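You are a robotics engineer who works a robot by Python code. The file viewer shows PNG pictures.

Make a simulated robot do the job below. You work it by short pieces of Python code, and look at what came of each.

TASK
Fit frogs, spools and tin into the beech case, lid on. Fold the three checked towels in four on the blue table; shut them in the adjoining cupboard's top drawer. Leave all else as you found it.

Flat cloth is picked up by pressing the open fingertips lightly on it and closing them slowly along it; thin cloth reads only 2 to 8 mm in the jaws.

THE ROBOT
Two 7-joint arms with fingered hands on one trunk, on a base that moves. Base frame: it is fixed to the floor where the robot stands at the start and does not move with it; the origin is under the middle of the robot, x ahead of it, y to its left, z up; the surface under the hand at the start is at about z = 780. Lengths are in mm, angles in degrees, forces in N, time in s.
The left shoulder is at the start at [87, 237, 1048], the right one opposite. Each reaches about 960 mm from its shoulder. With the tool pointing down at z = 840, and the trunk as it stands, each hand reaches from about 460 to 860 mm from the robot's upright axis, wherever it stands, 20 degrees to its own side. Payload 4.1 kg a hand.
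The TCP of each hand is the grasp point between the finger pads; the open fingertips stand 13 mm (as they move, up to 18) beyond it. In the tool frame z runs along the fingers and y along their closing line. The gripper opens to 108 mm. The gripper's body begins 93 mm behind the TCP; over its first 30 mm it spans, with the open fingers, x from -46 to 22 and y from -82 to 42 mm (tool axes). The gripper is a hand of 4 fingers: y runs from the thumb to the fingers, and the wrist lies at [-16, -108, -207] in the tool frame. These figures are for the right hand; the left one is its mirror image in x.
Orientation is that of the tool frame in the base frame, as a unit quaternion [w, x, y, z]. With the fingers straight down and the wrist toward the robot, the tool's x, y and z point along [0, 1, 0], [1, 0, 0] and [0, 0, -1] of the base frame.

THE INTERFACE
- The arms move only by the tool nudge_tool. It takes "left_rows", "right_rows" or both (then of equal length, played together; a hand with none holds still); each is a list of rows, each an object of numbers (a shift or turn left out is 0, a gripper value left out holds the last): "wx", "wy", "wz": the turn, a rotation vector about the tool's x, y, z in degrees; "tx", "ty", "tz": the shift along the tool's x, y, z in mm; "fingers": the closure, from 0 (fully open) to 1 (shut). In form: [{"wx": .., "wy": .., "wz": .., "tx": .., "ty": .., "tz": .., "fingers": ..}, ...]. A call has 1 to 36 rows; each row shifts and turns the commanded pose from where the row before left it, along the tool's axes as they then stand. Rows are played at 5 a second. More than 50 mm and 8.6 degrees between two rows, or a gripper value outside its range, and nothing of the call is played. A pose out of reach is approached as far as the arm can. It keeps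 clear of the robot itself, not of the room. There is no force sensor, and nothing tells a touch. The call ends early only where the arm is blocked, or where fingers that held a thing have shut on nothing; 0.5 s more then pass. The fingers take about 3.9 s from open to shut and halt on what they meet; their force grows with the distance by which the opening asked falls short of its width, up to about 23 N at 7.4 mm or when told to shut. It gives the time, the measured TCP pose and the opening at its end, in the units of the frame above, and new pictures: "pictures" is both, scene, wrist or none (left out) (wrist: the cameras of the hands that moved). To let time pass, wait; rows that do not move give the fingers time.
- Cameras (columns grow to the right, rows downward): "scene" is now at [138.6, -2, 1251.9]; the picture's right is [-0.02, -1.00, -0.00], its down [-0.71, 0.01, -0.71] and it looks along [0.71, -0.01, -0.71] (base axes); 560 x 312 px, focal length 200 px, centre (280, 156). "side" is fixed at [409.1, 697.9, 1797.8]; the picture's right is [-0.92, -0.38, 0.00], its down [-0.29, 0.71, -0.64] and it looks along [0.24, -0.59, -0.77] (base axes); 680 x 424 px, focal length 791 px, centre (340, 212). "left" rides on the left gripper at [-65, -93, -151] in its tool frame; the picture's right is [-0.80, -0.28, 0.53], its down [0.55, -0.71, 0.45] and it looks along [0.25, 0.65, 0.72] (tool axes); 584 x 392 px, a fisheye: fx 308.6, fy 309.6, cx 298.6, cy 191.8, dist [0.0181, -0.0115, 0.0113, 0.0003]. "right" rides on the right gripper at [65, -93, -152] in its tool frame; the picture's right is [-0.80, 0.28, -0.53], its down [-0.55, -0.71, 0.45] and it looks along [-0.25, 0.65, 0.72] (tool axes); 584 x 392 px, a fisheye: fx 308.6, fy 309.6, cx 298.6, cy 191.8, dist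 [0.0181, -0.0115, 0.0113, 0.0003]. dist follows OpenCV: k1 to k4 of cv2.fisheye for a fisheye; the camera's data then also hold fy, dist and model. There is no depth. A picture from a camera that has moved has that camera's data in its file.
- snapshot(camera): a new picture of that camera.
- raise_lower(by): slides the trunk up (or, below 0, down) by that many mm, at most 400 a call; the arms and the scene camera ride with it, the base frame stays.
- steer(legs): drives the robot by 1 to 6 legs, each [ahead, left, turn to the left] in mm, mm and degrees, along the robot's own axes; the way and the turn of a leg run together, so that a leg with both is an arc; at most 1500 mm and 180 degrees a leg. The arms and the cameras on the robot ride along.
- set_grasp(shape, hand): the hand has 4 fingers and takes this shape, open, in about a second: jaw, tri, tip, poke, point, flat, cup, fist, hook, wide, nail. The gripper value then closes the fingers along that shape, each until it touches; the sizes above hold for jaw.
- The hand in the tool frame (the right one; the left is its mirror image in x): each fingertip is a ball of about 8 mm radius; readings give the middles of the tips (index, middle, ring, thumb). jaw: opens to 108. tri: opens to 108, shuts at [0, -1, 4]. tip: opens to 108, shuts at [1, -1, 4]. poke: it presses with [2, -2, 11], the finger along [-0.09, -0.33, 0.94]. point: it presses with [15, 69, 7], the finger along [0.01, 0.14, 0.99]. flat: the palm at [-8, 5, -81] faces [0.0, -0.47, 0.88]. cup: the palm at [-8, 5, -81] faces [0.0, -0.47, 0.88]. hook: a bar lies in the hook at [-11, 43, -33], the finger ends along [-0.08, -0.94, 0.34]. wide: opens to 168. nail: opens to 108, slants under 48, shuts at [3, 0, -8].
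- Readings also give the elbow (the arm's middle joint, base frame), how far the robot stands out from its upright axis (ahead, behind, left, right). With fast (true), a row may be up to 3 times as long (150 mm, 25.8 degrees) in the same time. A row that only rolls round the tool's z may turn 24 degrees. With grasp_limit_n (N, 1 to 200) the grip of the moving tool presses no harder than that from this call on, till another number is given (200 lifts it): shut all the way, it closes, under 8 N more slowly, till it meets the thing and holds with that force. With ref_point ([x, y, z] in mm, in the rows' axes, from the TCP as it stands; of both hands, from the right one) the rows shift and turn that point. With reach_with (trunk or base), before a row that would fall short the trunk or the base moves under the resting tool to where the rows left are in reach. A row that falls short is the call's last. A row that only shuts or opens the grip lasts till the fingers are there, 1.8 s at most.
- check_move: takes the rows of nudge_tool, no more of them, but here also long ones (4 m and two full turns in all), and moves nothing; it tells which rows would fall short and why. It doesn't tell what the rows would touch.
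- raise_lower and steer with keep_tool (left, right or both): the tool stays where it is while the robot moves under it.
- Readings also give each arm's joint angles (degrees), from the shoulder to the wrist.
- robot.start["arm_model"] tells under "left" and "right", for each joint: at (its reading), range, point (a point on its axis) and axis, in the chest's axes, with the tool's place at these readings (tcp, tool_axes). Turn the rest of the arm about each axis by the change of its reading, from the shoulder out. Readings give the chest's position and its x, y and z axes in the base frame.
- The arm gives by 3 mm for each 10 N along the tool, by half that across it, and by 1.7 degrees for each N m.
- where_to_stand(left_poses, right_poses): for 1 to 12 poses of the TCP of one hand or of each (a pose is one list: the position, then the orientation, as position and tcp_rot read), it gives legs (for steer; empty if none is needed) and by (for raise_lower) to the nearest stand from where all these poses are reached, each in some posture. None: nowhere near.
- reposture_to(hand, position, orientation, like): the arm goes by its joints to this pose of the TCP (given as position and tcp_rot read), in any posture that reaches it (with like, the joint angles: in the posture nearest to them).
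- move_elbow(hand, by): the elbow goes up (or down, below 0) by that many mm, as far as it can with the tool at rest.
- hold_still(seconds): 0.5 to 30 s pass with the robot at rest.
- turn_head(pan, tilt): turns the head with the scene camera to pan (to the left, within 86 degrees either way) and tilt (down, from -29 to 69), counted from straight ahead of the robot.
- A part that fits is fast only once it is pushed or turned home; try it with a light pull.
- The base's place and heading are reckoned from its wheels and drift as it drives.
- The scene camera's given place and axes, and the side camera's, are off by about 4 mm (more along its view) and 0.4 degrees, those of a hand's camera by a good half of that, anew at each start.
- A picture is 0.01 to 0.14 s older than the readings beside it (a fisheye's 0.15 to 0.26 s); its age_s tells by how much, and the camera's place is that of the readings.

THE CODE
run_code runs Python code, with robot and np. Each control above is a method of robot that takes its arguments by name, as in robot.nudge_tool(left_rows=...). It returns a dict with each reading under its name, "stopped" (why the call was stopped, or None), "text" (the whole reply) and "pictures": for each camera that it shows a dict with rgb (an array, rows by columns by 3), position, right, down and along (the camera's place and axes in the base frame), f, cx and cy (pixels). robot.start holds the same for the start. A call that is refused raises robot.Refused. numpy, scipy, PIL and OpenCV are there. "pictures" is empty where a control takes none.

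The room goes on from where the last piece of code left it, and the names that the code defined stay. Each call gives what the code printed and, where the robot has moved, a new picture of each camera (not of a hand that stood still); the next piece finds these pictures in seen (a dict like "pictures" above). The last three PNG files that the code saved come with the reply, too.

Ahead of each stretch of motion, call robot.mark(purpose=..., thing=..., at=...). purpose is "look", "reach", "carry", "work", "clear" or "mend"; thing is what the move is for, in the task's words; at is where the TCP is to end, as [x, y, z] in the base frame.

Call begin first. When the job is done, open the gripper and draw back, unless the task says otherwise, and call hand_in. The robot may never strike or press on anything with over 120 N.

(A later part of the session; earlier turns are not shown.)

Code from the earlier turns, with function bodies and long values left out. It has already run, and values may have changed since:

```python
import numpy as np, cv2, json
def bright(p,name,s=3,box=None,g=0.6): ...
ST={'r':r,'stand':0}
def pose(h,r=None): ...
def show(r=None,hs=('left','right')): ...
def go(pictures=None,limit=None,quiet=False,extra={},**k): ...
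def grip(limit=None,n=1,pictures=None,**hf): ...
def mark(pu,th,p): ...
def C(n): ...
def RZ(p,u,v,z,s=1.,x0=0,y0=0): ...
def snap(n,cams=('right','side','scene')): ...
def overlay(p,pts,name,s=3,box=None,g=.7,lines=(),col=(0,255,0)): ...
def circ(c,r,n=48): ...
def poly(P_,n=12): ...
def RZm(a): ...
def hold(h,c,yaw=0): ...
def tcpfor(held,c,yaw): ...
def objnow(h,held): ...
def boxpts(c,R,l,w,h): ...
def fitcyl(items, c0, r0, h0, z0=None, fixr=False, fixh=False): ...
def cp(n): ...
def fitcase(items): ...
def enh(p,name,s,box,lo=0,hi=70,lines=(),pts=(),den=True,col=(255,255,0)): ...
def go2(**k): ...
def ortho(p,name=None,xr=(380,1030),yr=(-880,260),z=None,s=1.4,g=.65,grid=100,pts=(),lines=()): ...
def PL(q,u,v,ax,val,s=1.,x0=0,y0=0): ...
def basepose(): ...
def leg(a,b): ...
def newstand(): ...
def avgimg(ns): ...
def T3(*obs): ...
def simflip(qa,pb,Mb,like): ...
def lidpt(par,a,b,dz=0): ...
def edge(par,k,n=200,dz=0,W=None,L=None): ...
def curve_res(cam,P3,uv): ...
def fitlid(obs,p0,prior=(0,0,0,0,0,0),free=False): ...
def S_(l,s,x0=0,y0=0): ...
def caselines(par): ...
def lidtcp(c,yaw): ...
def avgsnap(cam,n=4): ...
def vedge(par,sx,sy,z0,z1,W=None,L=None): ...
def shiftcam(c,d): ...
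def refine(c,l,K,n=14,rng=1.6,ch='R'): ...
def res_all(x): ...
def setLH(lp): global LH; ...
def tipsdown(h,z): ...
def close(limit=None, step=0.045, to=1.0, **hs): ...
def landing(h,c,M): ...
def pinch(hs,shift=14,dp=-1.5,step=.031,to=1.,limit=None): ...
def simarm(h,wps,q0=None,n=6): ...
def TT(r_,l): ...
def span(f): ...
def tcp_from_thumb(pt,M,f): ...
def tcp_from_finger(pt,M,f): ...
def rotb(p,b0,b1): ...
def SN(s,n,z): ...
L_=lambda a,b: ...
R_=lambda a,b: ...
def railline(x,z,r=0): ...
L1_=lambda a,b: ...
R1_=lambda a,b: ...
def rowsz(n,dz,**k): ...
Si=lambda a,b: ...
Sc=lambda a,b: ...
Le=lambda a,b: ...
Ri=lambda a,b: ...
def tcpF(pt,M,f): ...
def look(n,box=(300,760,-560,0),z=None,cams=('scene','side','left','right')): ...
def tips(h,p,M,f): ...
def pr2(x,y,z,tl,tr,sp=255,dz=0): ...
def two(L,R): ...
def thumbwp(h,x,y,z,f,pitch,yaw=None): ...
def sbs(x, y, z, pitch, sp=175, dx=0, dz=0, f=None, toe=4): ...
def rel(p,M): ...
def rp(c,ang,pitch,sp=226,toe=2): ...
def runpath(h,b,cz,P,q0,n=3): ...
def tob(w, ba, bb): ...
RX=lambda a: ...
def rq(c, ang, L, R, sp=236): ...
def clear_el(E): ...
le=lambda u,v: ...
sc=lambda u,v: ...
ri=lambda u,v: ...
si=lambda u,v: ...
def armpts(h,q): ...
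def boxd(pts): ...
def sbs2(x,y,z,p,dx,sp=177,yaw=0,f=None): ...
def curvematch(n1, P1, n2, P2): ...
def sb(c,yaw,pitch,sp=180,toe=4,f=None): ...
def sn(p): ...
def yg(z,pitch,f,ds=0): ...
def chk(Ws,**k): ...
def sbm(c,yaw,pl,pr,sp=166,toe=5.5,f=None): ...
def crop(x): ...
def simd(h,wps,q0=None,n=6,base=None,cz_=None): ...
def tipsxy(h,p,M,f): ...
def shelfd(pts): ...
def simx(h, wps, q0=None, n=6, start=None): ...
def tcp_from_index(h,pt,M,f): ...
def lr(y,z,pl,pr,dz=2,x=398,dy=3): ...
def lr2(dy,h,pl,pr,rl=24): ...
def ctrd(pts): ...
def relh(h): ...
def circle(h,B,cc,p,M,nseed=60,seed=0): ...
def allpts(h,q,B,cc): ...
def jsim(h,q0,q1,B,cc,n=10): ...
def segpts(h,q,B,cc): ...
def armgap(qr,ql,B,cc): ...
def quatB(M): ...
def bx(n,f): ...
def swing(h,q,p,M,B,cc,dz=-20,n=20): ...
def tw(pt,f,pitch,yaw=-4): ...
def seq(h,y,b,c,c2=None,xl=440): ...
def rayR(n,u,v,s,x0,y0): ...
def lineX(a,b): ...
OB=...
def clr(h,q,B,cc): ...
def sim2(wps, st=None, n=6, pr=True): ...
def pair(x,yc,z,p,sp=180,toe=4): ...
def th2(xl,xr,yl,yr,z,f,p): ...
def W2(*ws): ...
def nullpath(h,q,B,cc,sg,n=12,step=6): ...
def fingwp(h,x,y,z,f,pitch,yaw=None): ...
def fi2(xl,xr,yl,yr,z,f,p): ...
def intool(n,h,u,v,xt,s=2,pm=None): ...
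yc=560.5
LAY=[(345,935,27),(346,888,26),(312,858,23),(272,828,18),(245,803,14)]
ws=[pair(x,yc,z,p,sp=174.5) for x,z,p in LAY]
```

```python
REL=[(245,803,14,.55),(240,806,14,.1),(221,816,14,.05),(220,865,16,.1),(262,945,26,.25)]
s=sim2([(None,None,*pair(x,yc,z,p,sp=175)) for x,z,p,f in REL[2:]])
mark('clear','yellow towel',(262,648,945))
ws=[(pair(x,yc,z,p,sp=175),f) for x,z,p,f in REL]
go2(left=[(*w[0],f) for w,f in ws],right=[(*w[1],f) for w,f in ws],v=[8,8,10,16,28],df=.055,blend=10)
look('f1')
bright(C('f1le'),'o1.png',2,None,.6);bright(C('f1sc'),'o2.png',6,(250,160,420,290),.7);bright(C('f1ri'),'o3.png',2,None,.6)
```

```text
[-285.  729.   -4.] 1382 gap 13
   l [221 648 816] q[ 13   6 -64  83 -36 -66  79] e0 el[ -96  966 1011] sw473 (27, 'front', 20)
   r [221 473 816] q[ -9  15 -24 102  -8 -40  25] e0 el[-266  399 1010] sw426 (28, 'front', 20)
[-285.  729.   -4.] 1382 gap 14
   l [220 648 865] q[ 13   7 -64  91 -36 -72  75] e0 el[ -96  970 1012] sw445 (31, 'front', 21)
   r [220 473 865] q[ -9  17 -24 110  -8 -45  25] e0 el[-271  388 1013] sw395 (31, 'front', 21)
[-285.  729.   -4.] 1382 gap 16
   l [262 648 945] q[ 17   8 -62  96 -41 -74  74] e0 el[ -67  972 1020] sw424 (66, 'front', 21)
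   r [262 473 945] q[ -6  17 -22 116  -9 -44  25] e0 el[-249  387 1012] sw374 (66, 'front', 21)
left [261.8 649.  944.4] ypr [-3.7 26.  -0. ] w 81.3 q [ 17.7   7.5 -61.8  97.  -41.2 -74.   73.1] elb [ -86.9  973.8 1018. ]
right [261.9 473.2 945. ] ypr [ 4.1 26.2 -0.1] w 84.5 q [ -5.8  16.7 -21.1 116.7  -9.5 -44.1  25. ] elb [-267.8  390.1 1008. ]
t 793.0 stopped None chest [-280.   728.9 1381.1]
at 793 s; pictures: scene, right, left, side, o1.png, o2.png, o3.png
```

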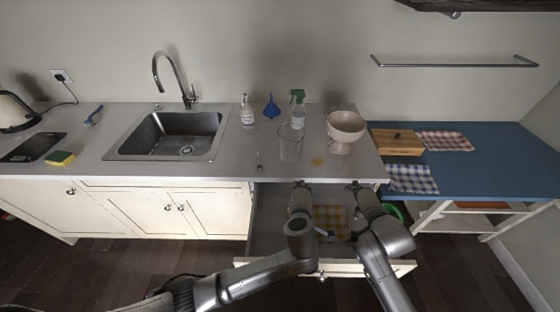

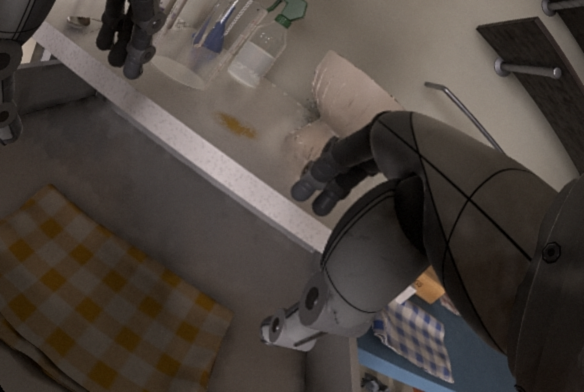

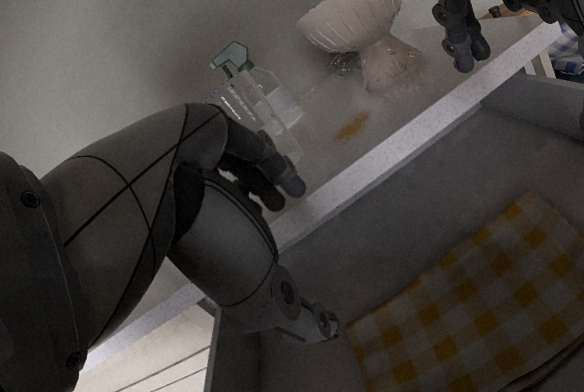

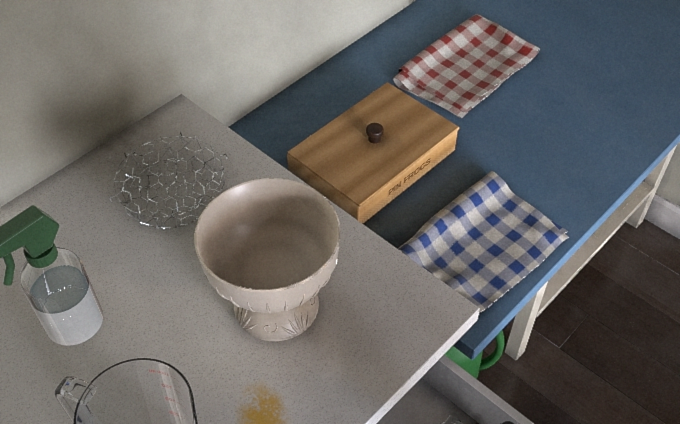

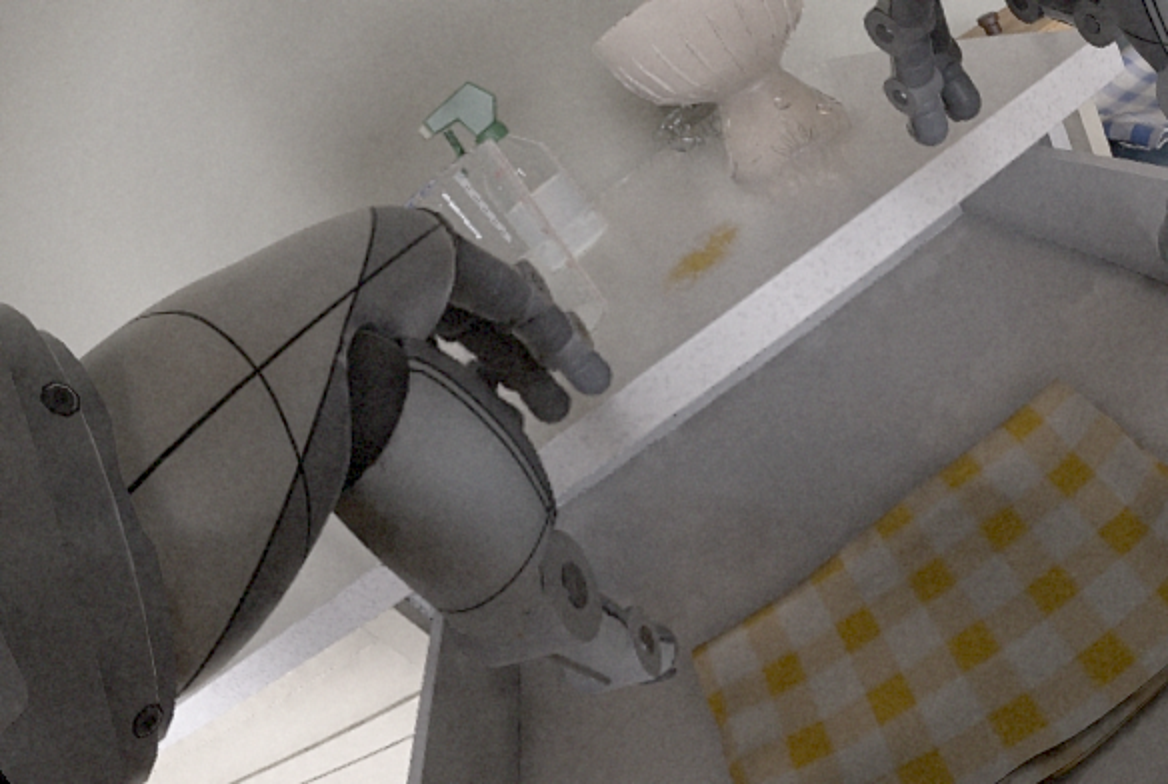

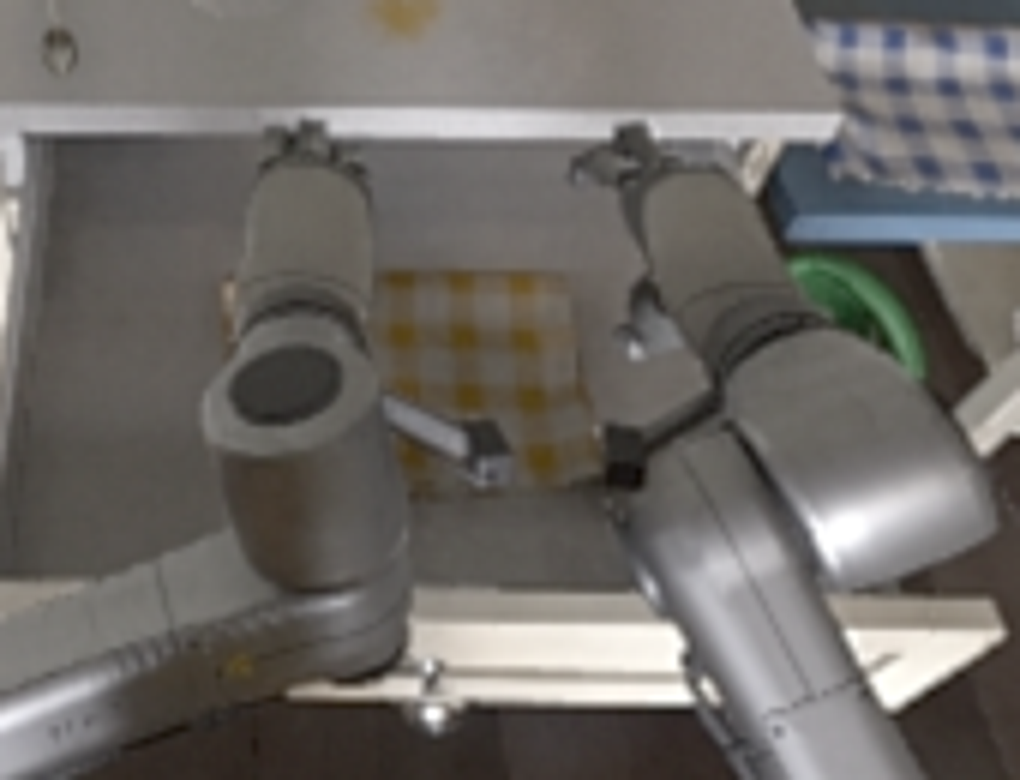

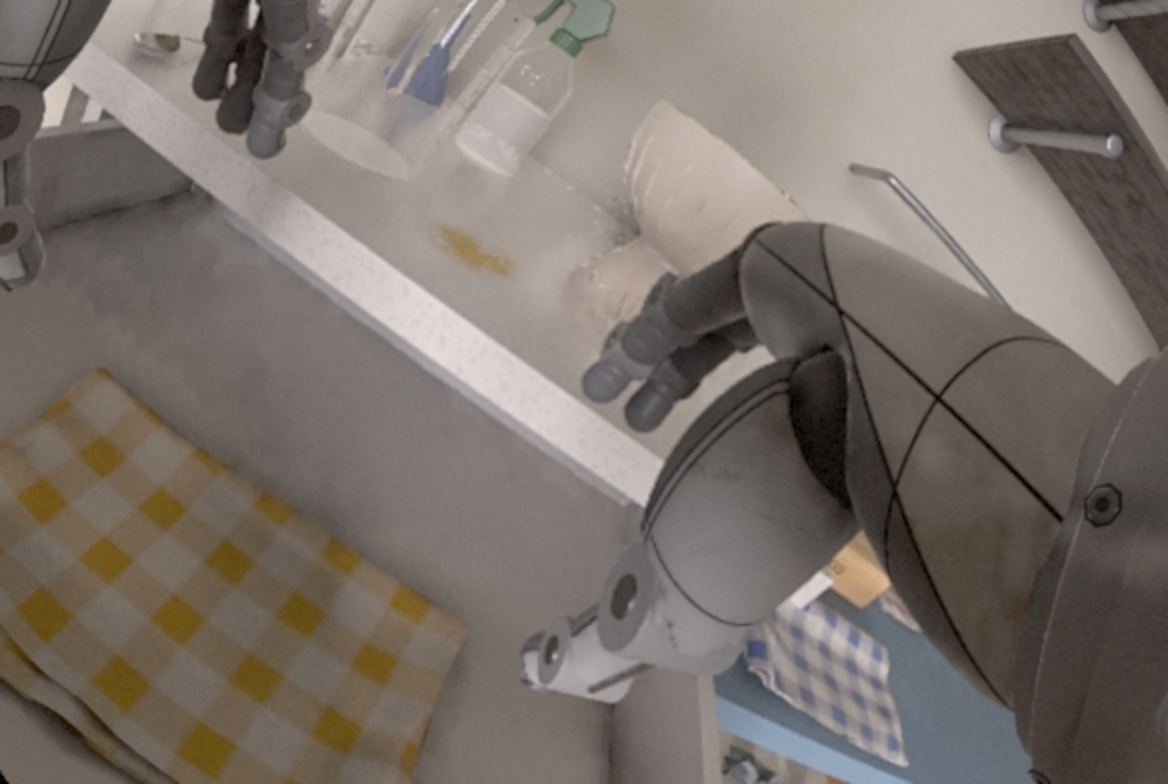

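```python
print([RZ(C('f1ri'),*uv,778,2).round().tolist() for uv in ((102,370),(467,630),(415,783),(0,680))],[RZ(C('f1le'),*uv,778,2).round().tolist() for uv in ((693,650),(1060,380),(1100,745))])
print([RZ(C('f1sc'),*uv,775,6,250,160).round().tolist() for uv in ((420,497),(590,487),(570,272),(222,272))])
yl,yr=-170,-347
B1=(-268,70,-3.6); B2=(-28,-91,-3.6)
w=th2(773,773,yl,yr,790.5,.3,33)
up=lambda w,dz:((w[0][0]+[0,0,dz],w[0][1]),(w[1][0]+[0,0,dz],w[1][1]))
s=sim2([(B1,None,None,None),(B2,None,None,None),(None,None,*up(w,140)),(None,1256,*up(w,15)),(None,None,*up(w,0)),((-258,-66,-3.6),None,None,None)],n=10)
```

```text
[[341.0, 703.0, 778.0], [347.0, 444.0, 778.0], [243.0, 445.0, 778.0], [175.0, 614.0, 778.0]] [[345.0, 700.0, 778.0], [352.0, 436.0, 778.0], [179.0, 551.0, 778.0]]
[[180.0, 574.0, 775.0], [189.0, 459.0, 775.0], [353.0, 439.0, 775.0], [347.0, 706.0, 775.0]]
[-268.   70.   -4.] 1381 gap 16
   l [283 -12 957] q[ 18   8 -62  97 -41 -74  73] e0 el[ -47  312 1021] sw421 (87, 'front', 8)
   r [ 283 -188  959] q[ -6  17 -21 117 -10 -44  25] e0 el[-229 -272 1011] sw369 (136, 'front', 21)
[-28. -91.  -4.] 1381 gap 16
   l [ 523 -173  957] q[ 18   8 -62  97 -41 -74  73] e0 el[ 193  151 1021] sw421 (88, 'front', 4)
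   r [ 523 -349  959] q[ -6  17 -21 117 -10 -44  25] e0 el[  11 -433 1011] sw369 (126, 'box', 4)
[-28. -91.  -4.] 1381 gap 20
   l [ 810 -170  958] q[ 49   2 -54  39 -37 -39  95] e0 el[ 356   70 1138] sw577 (145, 'case', 21)
   r [ 810 -347  958] q[ 33  10 -14  59  -5 -21  25] e0 el[ 271 -381 1083] sw553 (127, 'box', 4)
[-28. -91.  -4.] 1256 gap 20
   l [ 810 -170  833] q[ 49   2 -54  39 -37 -39  95] e0 el[ 356   70 1013] sw576 (64, 'case', 18)
   r [ 810 -347  833] q[ 33  10 -14  60  -5 -21  25] e0 el[ 271 -381  958] sw553 (76, 'table', 21)
[-28. -91.  -4.] 1256 gap 20
   l [ 810 -170  818] q[ 49   1 -55  35 -40 -37 100] e0 el[ 355   63 1014] sw582 (54, 'case', 18)
   r [ 810 -347  818] q[ 33   9 -13  56  -6 -18  25] e0 el[ 272 -375  957] sw558 (61, 'table', 21)
[-258.  -66.   -4.] 1256 gap 20
   l [ 580 -145  818] q[ 49   1 -55  35 -40 -37 100] e0 el[ 125   88 1014] sw582 (54, 'case', 19)
   r [ 580 -322  818] q[ 33   9 -13  56  -6 -18  25] e0 el[  42 -350  957] sw558 (61, 'table', 21)
at 793 s; pictures: none, as the robot has not moved
```

```python
mark('reach','red towel',(810,yl,835))
r=robot.steer(legs=[leg(basepose(),np.array(B1)),leg(np.array(B1),np.array(B2))]);ST['r']=r;newstand(); show(); print(basepose())
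look('g0',cams=('scene','side'))
ortho(C('g0sc'),'o1.png',xr=(380,920),yr=(-450,260),z=788,s=1.5,grid=50)
W=up(w,140)
go2(left=[(*W[0],.3)],right=[(*W[1],.3)],v=40)
r=robot.raise_lower(by=-112); ST['r']=r; show()
look('g1')
ortho(C('g1si'),'o2.png',xr=(600,920),yr=(-450,-50),z=788,s=2.2,grid=50)
bright(C('g1le'),'o3.png',2,None,.8)
```

```text
left [ 520.8 -166.8  943.7] ypr [-3.3 26.  -0.2] w 81.3 q [ 18.9   6.9 -61.2  94.8 -40.1 -73.1  73.3] elb [ 177.1  149.1 1021. ]
right [ 522.1 -342.1  944.3] ypr [ 4.6 26.2 -0.2] w 84.5 q [ -4.3  17.1 -20.8 114.7  -8.2 -43.8  25.1] elb [   2.6 -434.3 1009. ]
t 799.0 stopped None chest [ -36.4  -84.3 1379.6]
[-41.4 -84.   -3. ]
left [ 809.8 -169.7  957.9] ypr [-4.  32.9  0.2] w 76.2 q [ 51.4   0.  -53.2  35.2 -38.2 -37.3  95.8] elb [ 339.1   57.8 1147. ]
right [ 809.6 -346.2  958.4] ypr [ 4.3 32.9 -0.3] w 75.2 q [ 34.4  10.8 -13.6  59.3  -3.7 -20.7  24.2] elb [ 259.  -383.8 1086. ]
t 801.5 stopped None chest [ -33.4  -83.9 1379.9]
left [ 809.7 -170.   846.2] ypr [-4.1 33.   0.2] w 76.2 q [ 51.8   0.1 -54.1  34.7 -37.8 -37.2  96.5] elb [ 341.3   57.6 1037. ]
right [ 809.2 -346.4  846.4] ypr [ 4.3 33.  -0.2] w 77.1 q [ 34.6  10.8 -13.8  58.9  -4.1 -20.5  24.8] elb [ 260.  -383.4  975. ]
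t 803.4 stopped None chest [ -34.8  -84.4 1268.1]
Traceback (most recent call last):
  File "code398", line 10, in <module>
    bright(C('g1le'),'o3.png',2,None,.8)
    ~~~~~~^^^^^^^^^^^^^^^^^^^^^^^^^^^^^^
  File "code5", line 9, in bright
    up({'rgb':a},name,s,box)
    ~~^^^^^^^^^^^^^^^^^^^^^^
TypeError: <lambda>() takes 2 positional arguments but 4 were given
at 803 s; pictures: scene, right, left, side, o1.png, o2.png
```

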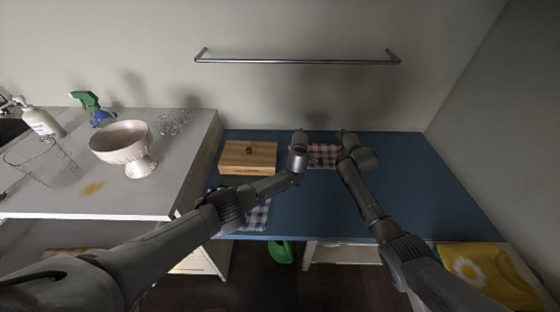

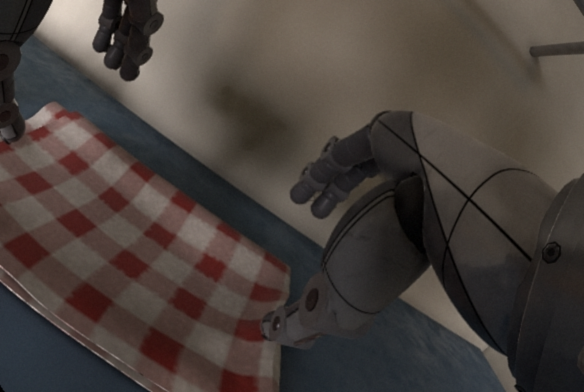

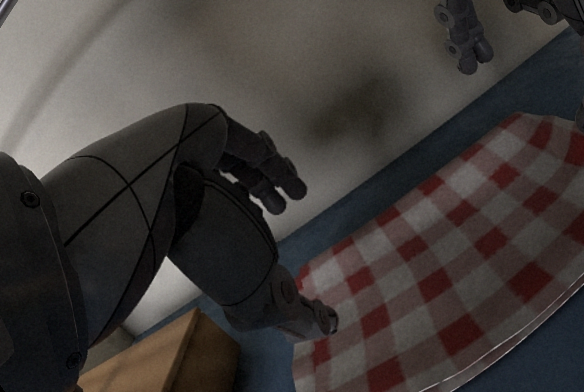

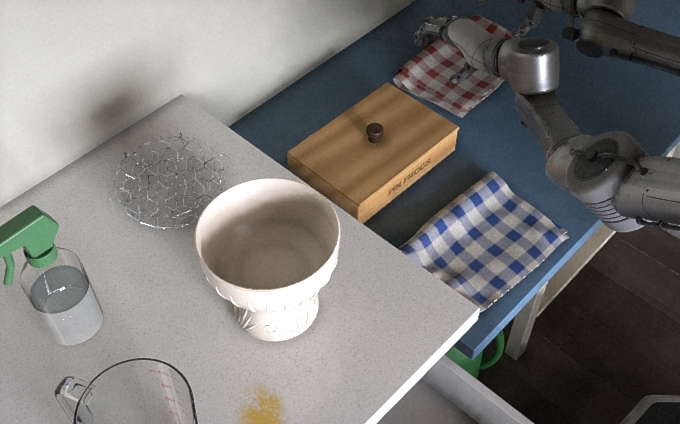

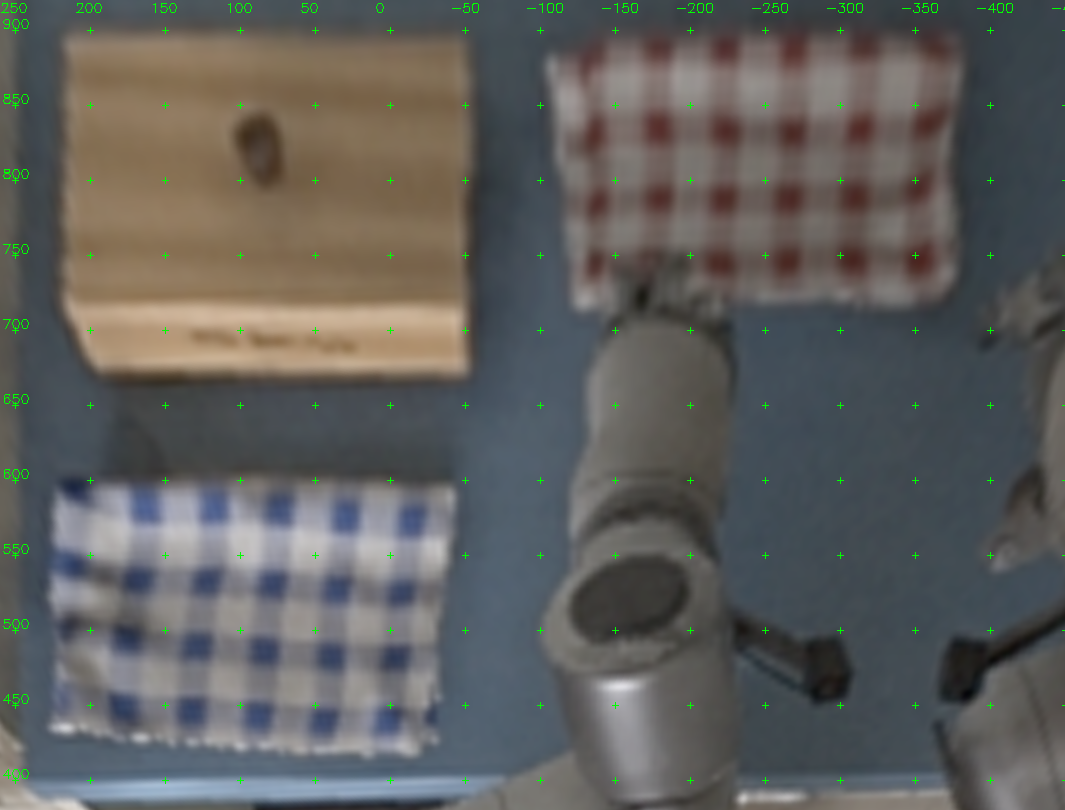

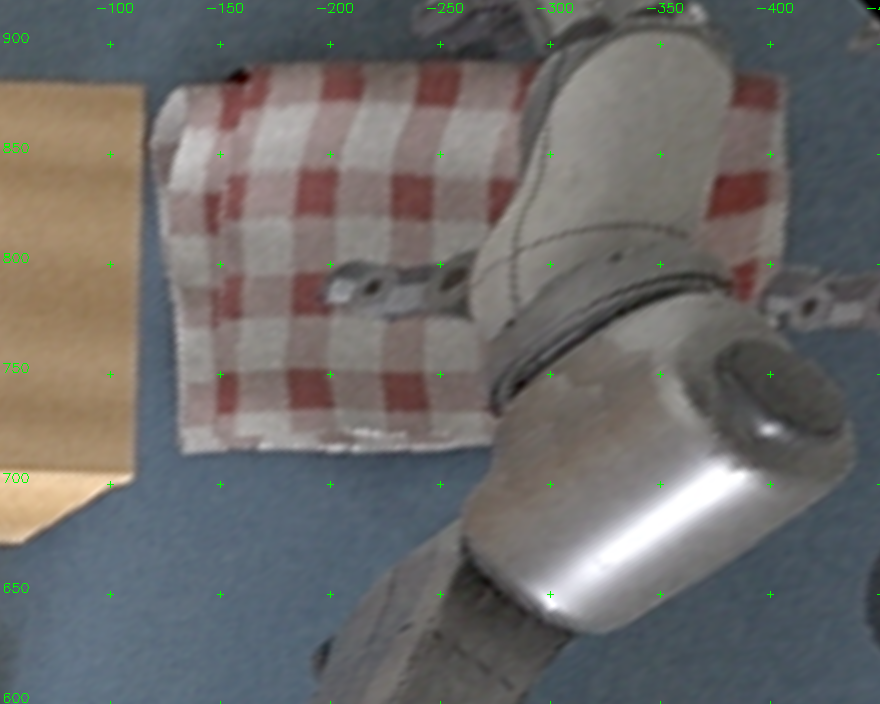

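```python
upw=up
from PIL import Image
def up(cam,name,s=2,box=None):
    a=np.asarray(cam['rgb']).astype(np.uint8); im=Image.fromarray(a)
    if box: im=im.crop(box)
    im.resize((int(im.width*s),int(im.height*s)),Image.BICUBIC).save(name)
bright(C('g1le'),'o3.png',2,None,.8)
mark('reach','red towel',w[0][0])
go2(left=[w[0]],right=[w[1]],v=10)
r=robot.hold_still(seconds=.5); ST['r']=r; show(); print(w[0][0],r['left_fingertips'][3],r['right_fingertips'][3])
for h in ('left','right'):
    p,M=pose(h); print(h,p+M@np.array(r[h+'_fingertips'][3]))
look('g2')
ortho(C('g2si'),'o1.png',xr=(600,920),yr=(-450,-50),z=788,s=2.2,grid=50)
bright(C('g2ri'),'o2.png',2,None,.8);bright(C('g2le'),'o3.png',2,None,.8)
```

```text
left [ 810.1 -170.2  819.1] ypr [-3.7 33.  -0.4] w 72.6 q [ 54.9  -1.1 -65.1  24.8 -37.4 -34.  110.4] elb [ 345.6   43.2 1048. ]
right [ 809.5 -346.3  819. ] ypr [ 3.7 32.7  0.2] w 75.8 q [ 35.4   8.8 -11.6  52.3  -6.  -15.5  24.5] elb [ 264.6 -370.   976. ]
t 805.2 stopped None chest [ -36.4  -84.  1267.7]
left [ 810.4 -170.2  819.4] ypr [-3.7 33.  -0.4] w 73.0 q [ 54.9  -1.1 -65.1  24.8 -37.4 -33.9 110.4] elb [ 345.6   43.2 1048. ]
right [ 809.7 -346.2  818.8] ypr [ 3.8 32.8  0.1] w 74.2 q [ 35.4   8.7 -11.5  52.1  -6.2 -15.2  24.5] elb [ 264.6 -370.   976. ]
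t 805.7 stopped None chest [ -36.5  -83.9 1267.7]
[ 809.7 -170.   817.6] [6.0, -45.0, 1.8] [-5.1, -44.2, 2.7]
left [ 774.1 -161.9  793.3]
right [ 774.5 -353.6  792.6]
at 806 s; pictures: scene, right, left, side, o1.png, o2.png, o3.png
```

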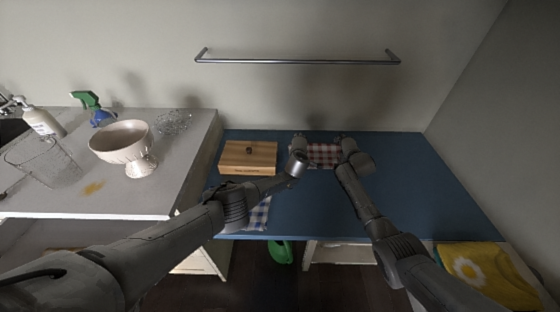

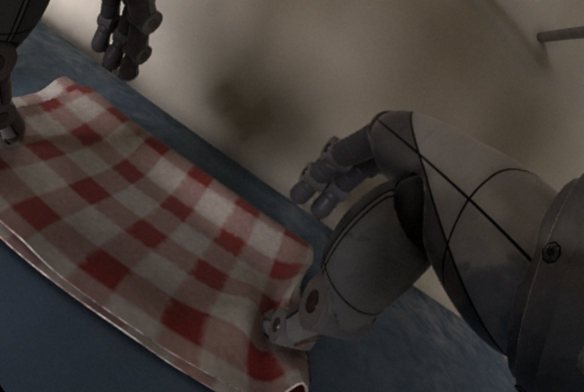

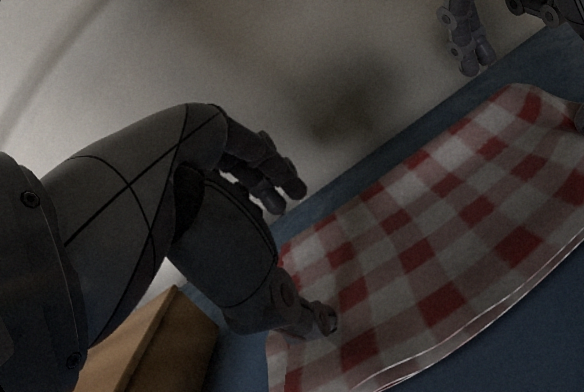

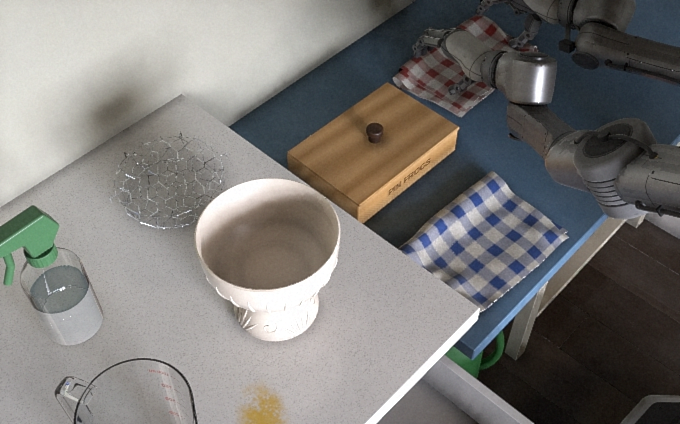

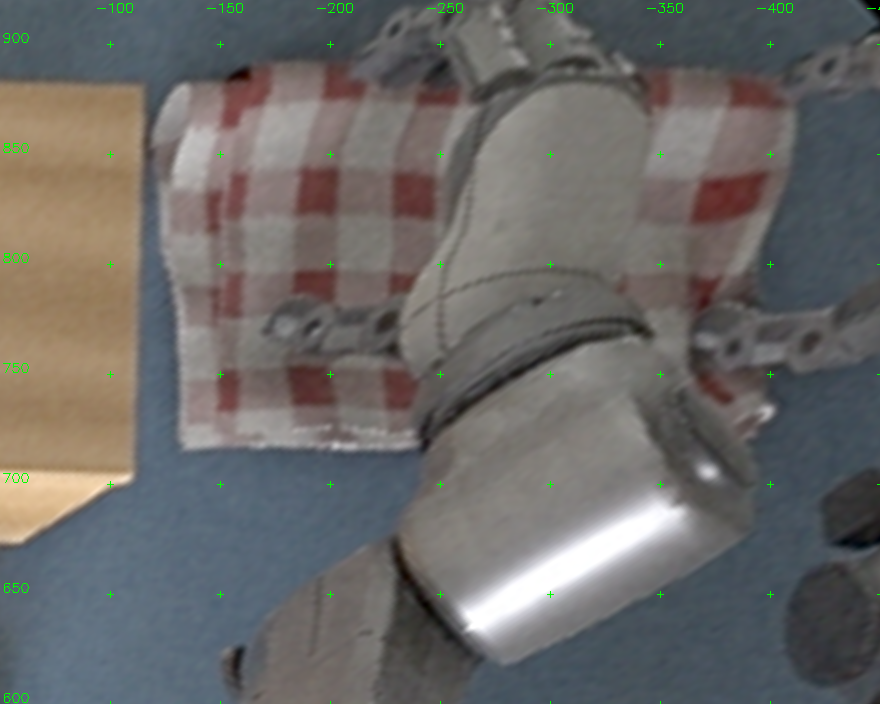

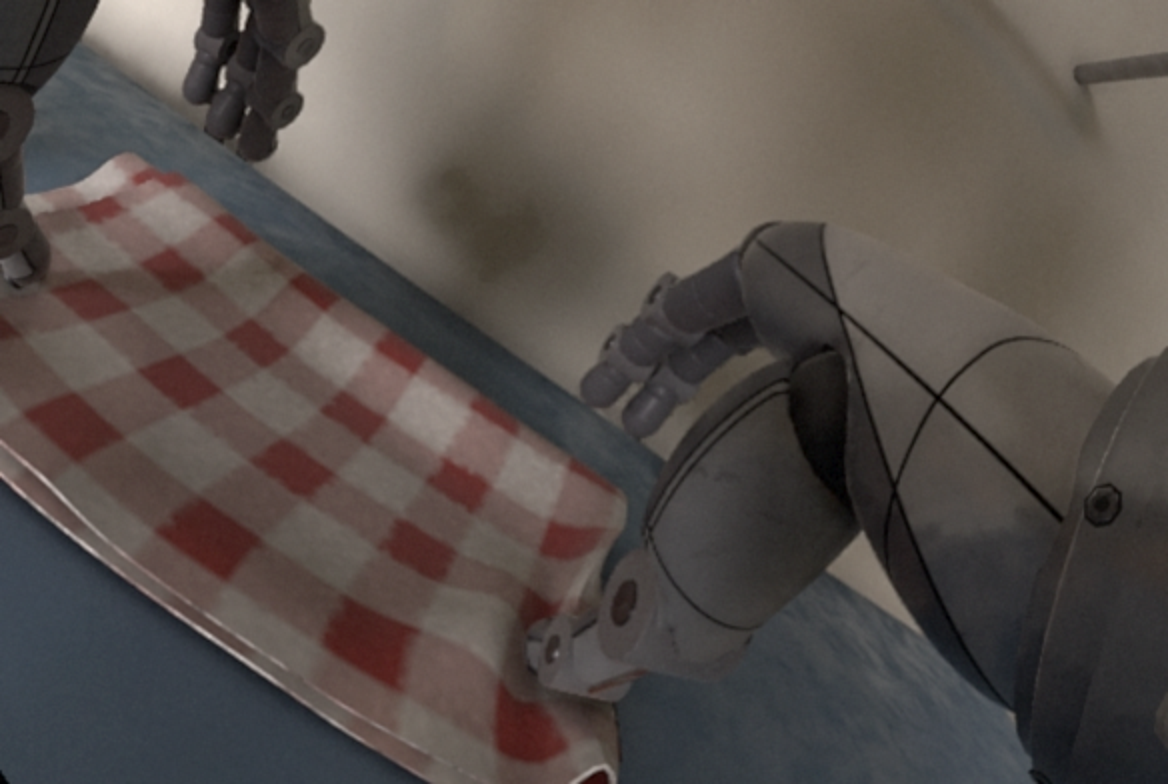

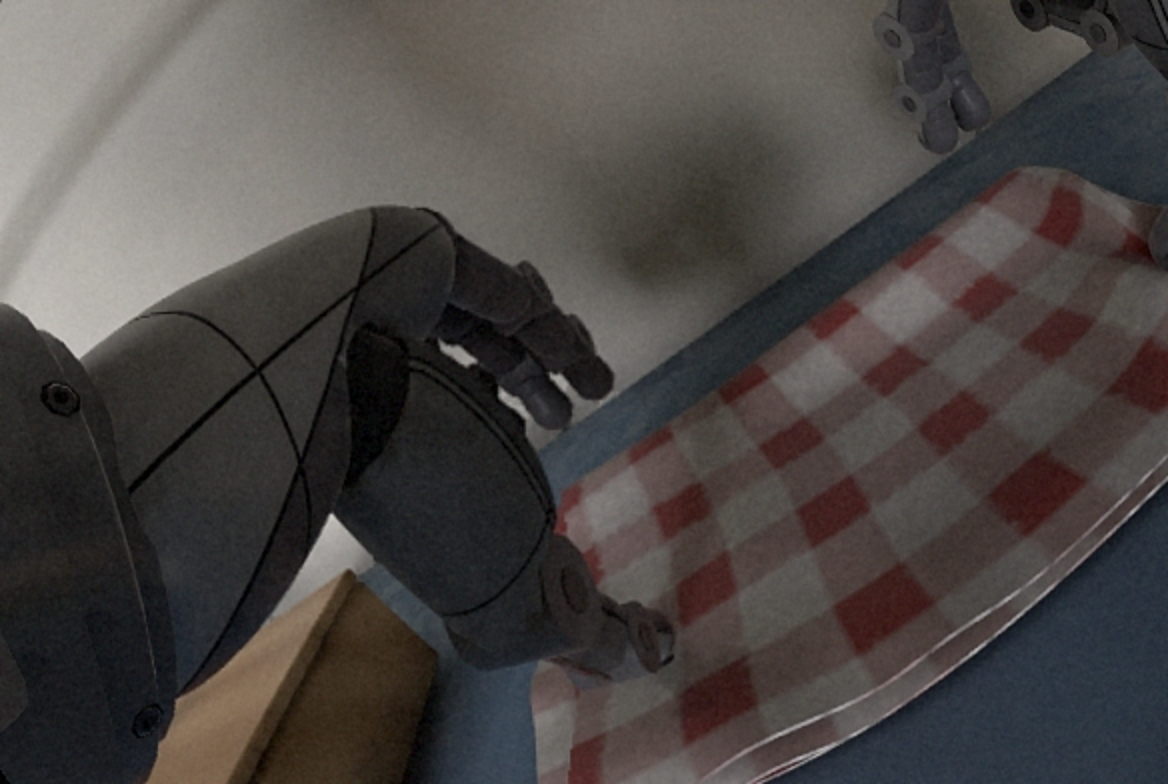

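```python
mark('carry','red towel',(700,-160,819))
b=basepose()
r=robot.steer(legs=[leg(b,b+np.array([-110,9,0]))]);ST['r']=r;newstand(); show(); print(basepose())
look('g3')
ortho(C('g3si'),'o1.png',xr=(500,820),yr=(-450,-50),z=788,s=2.2,grid=50)
bright(C('g3ri'),'o2.png',2,None,.8);bright(C('g3le'),'o3.png',2,None,.8)
```

```text
left [ 703.8 -156.4  818.2] ypr [-3.1 31.8 -0. ] w 75.2 q [ 52.9   1.5 -62.4  32.3 -34.5 -37.3 103.8] elb [ 234.9   71.3 1040. ]
right [ 699.  -339.5  819.4] ypr [ 3.7 32.9  0.2] w 74.2 q [ 33.4   8.8 -11.7  56.7  -7.1 -17.3  24.7] elb [ 143.8 -363.7  967. ]
t 807.5 stopped None chest [-134.5  -83.2 1269.2]
[-139.5  -82.9   -3.1]
at 808 s; pictures: scene, right, left, side, o1.png, o2.png, o3.png
```

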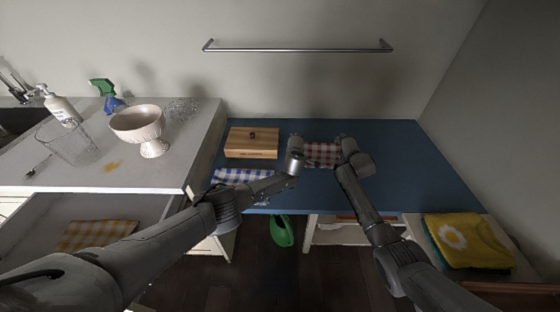

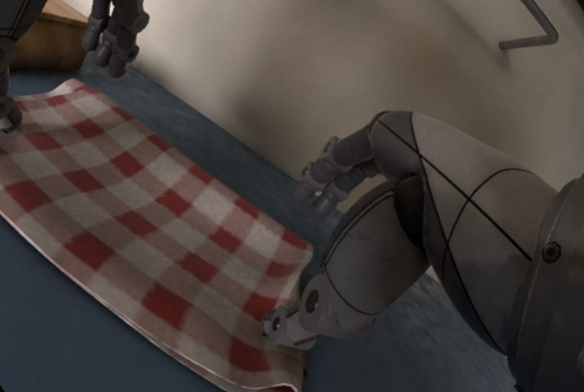

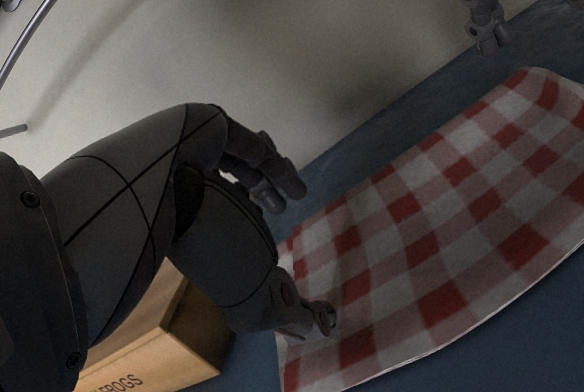

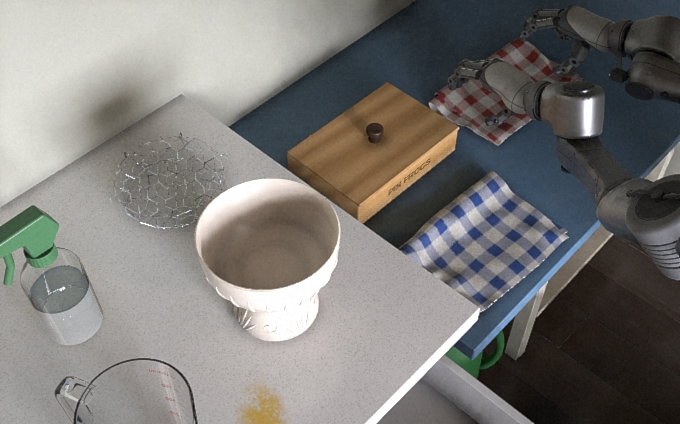

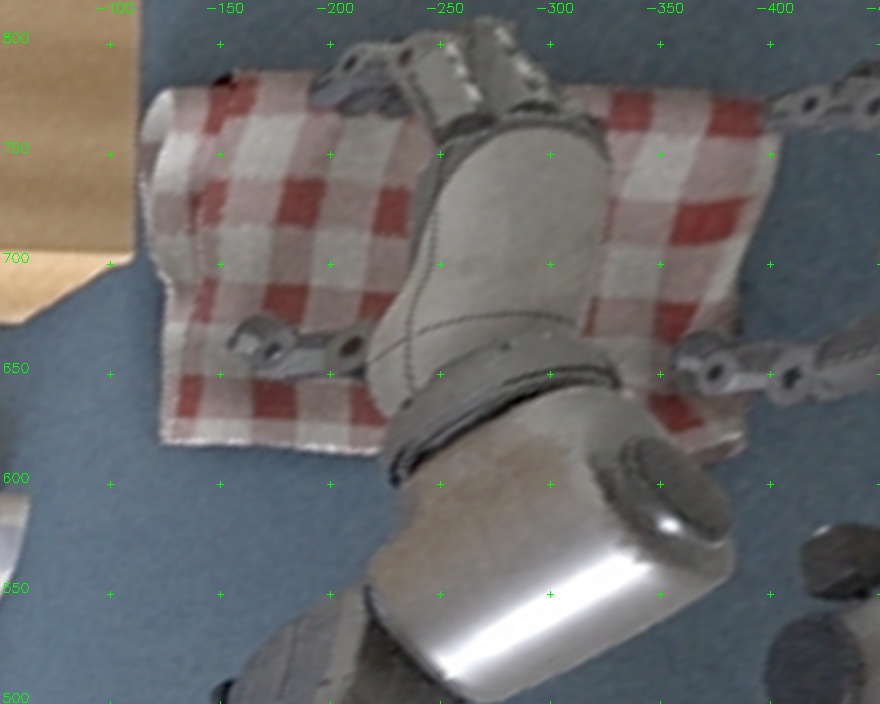

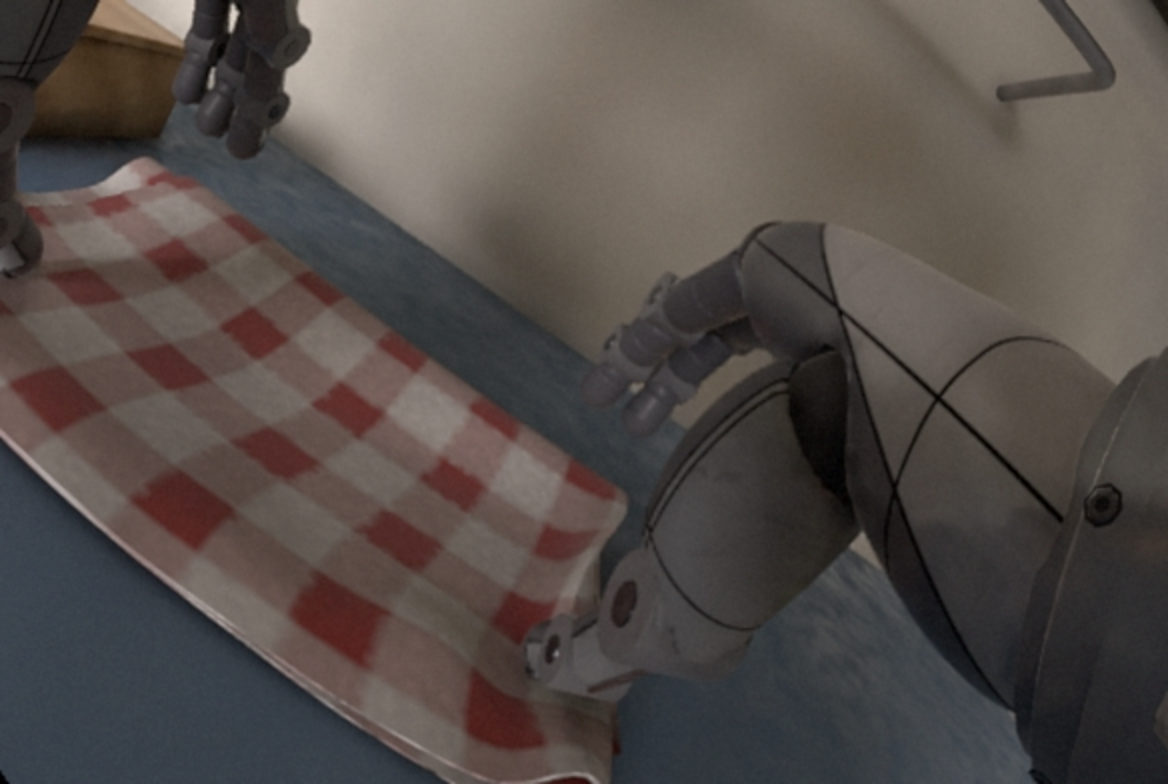

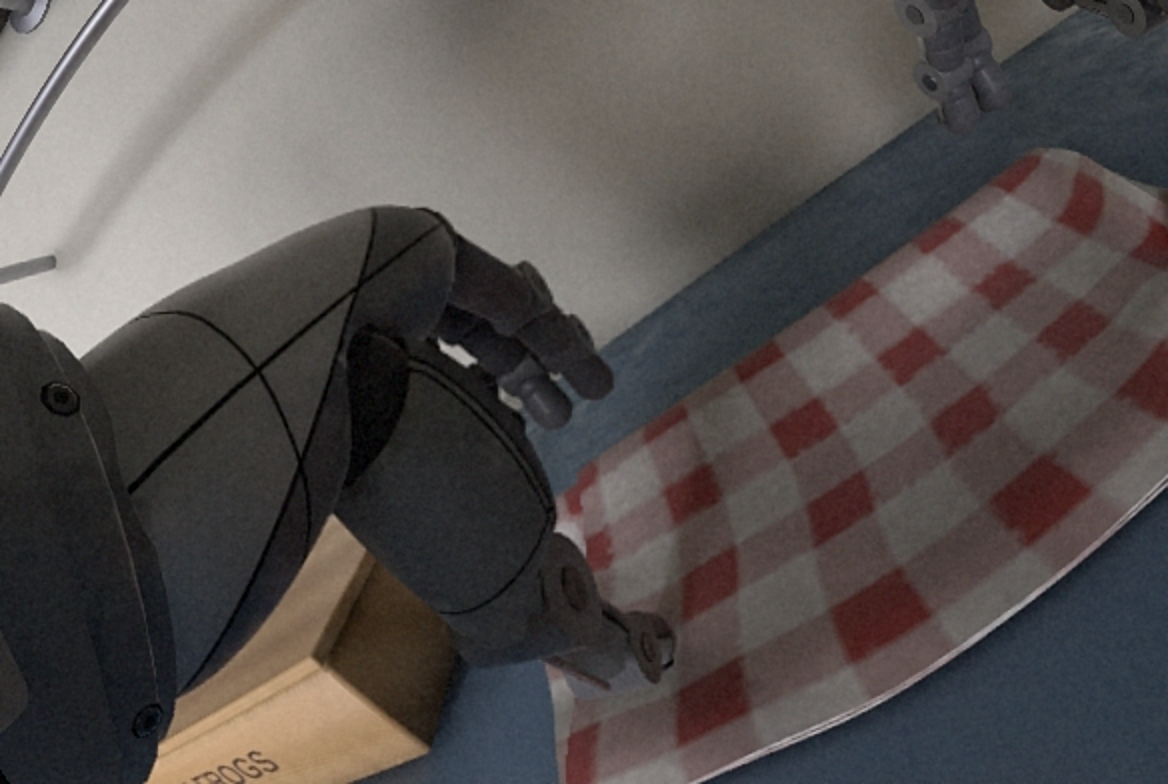

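```python
mark('carry','red towel',(582,-148,819))
b=basepose()
r=robot.steer(legs=[leg(b,b+np.array([-120,8,0]))]);ST['r']=r;newstand(); show(); print(basepose())
look('g4')
ortho(C('g4si'),'o1.png',xr=(380,700),yr=(-450,-20),z=788,s=2.2,grid=50)
bright(C('g4ri'),'o2.png',2,None,.8);bright(C('g4le'),'o3.png',2,None,.8)
for h in ('left','right'):
    p,M=pose(h); print(h,p+M@np.array(r[h+'_fingertips'][3]))
```

```text
left [ 583.  -144.8  817.5] ypr [-3.  31.4  0.4] w 71.4 q [ 52.3   1.9 -61.3  33.8 -33.9 -38.2 101.7] elb [ 111.1   82.9 1038. ]
right [ 577.3 -331.8  819.2] ypr [ 3.9 32.6  0.2] w 75.5 q [ 33.2   9.2 -12.3  57.7  -6.5 -18.1  24.7] elb [  19.6 -359.7  966. ]
t 810.0 stopped None chest [-253.7  -75.6 1269.1]
[-258.7  -75.3   -3.2]
left [ 548.2 -138.9  793.4]
right [ 543.2 -339.3  793.3]
at 810 s; pictures: scene, right, left, side, o1.png, o2.png, o3.png
```

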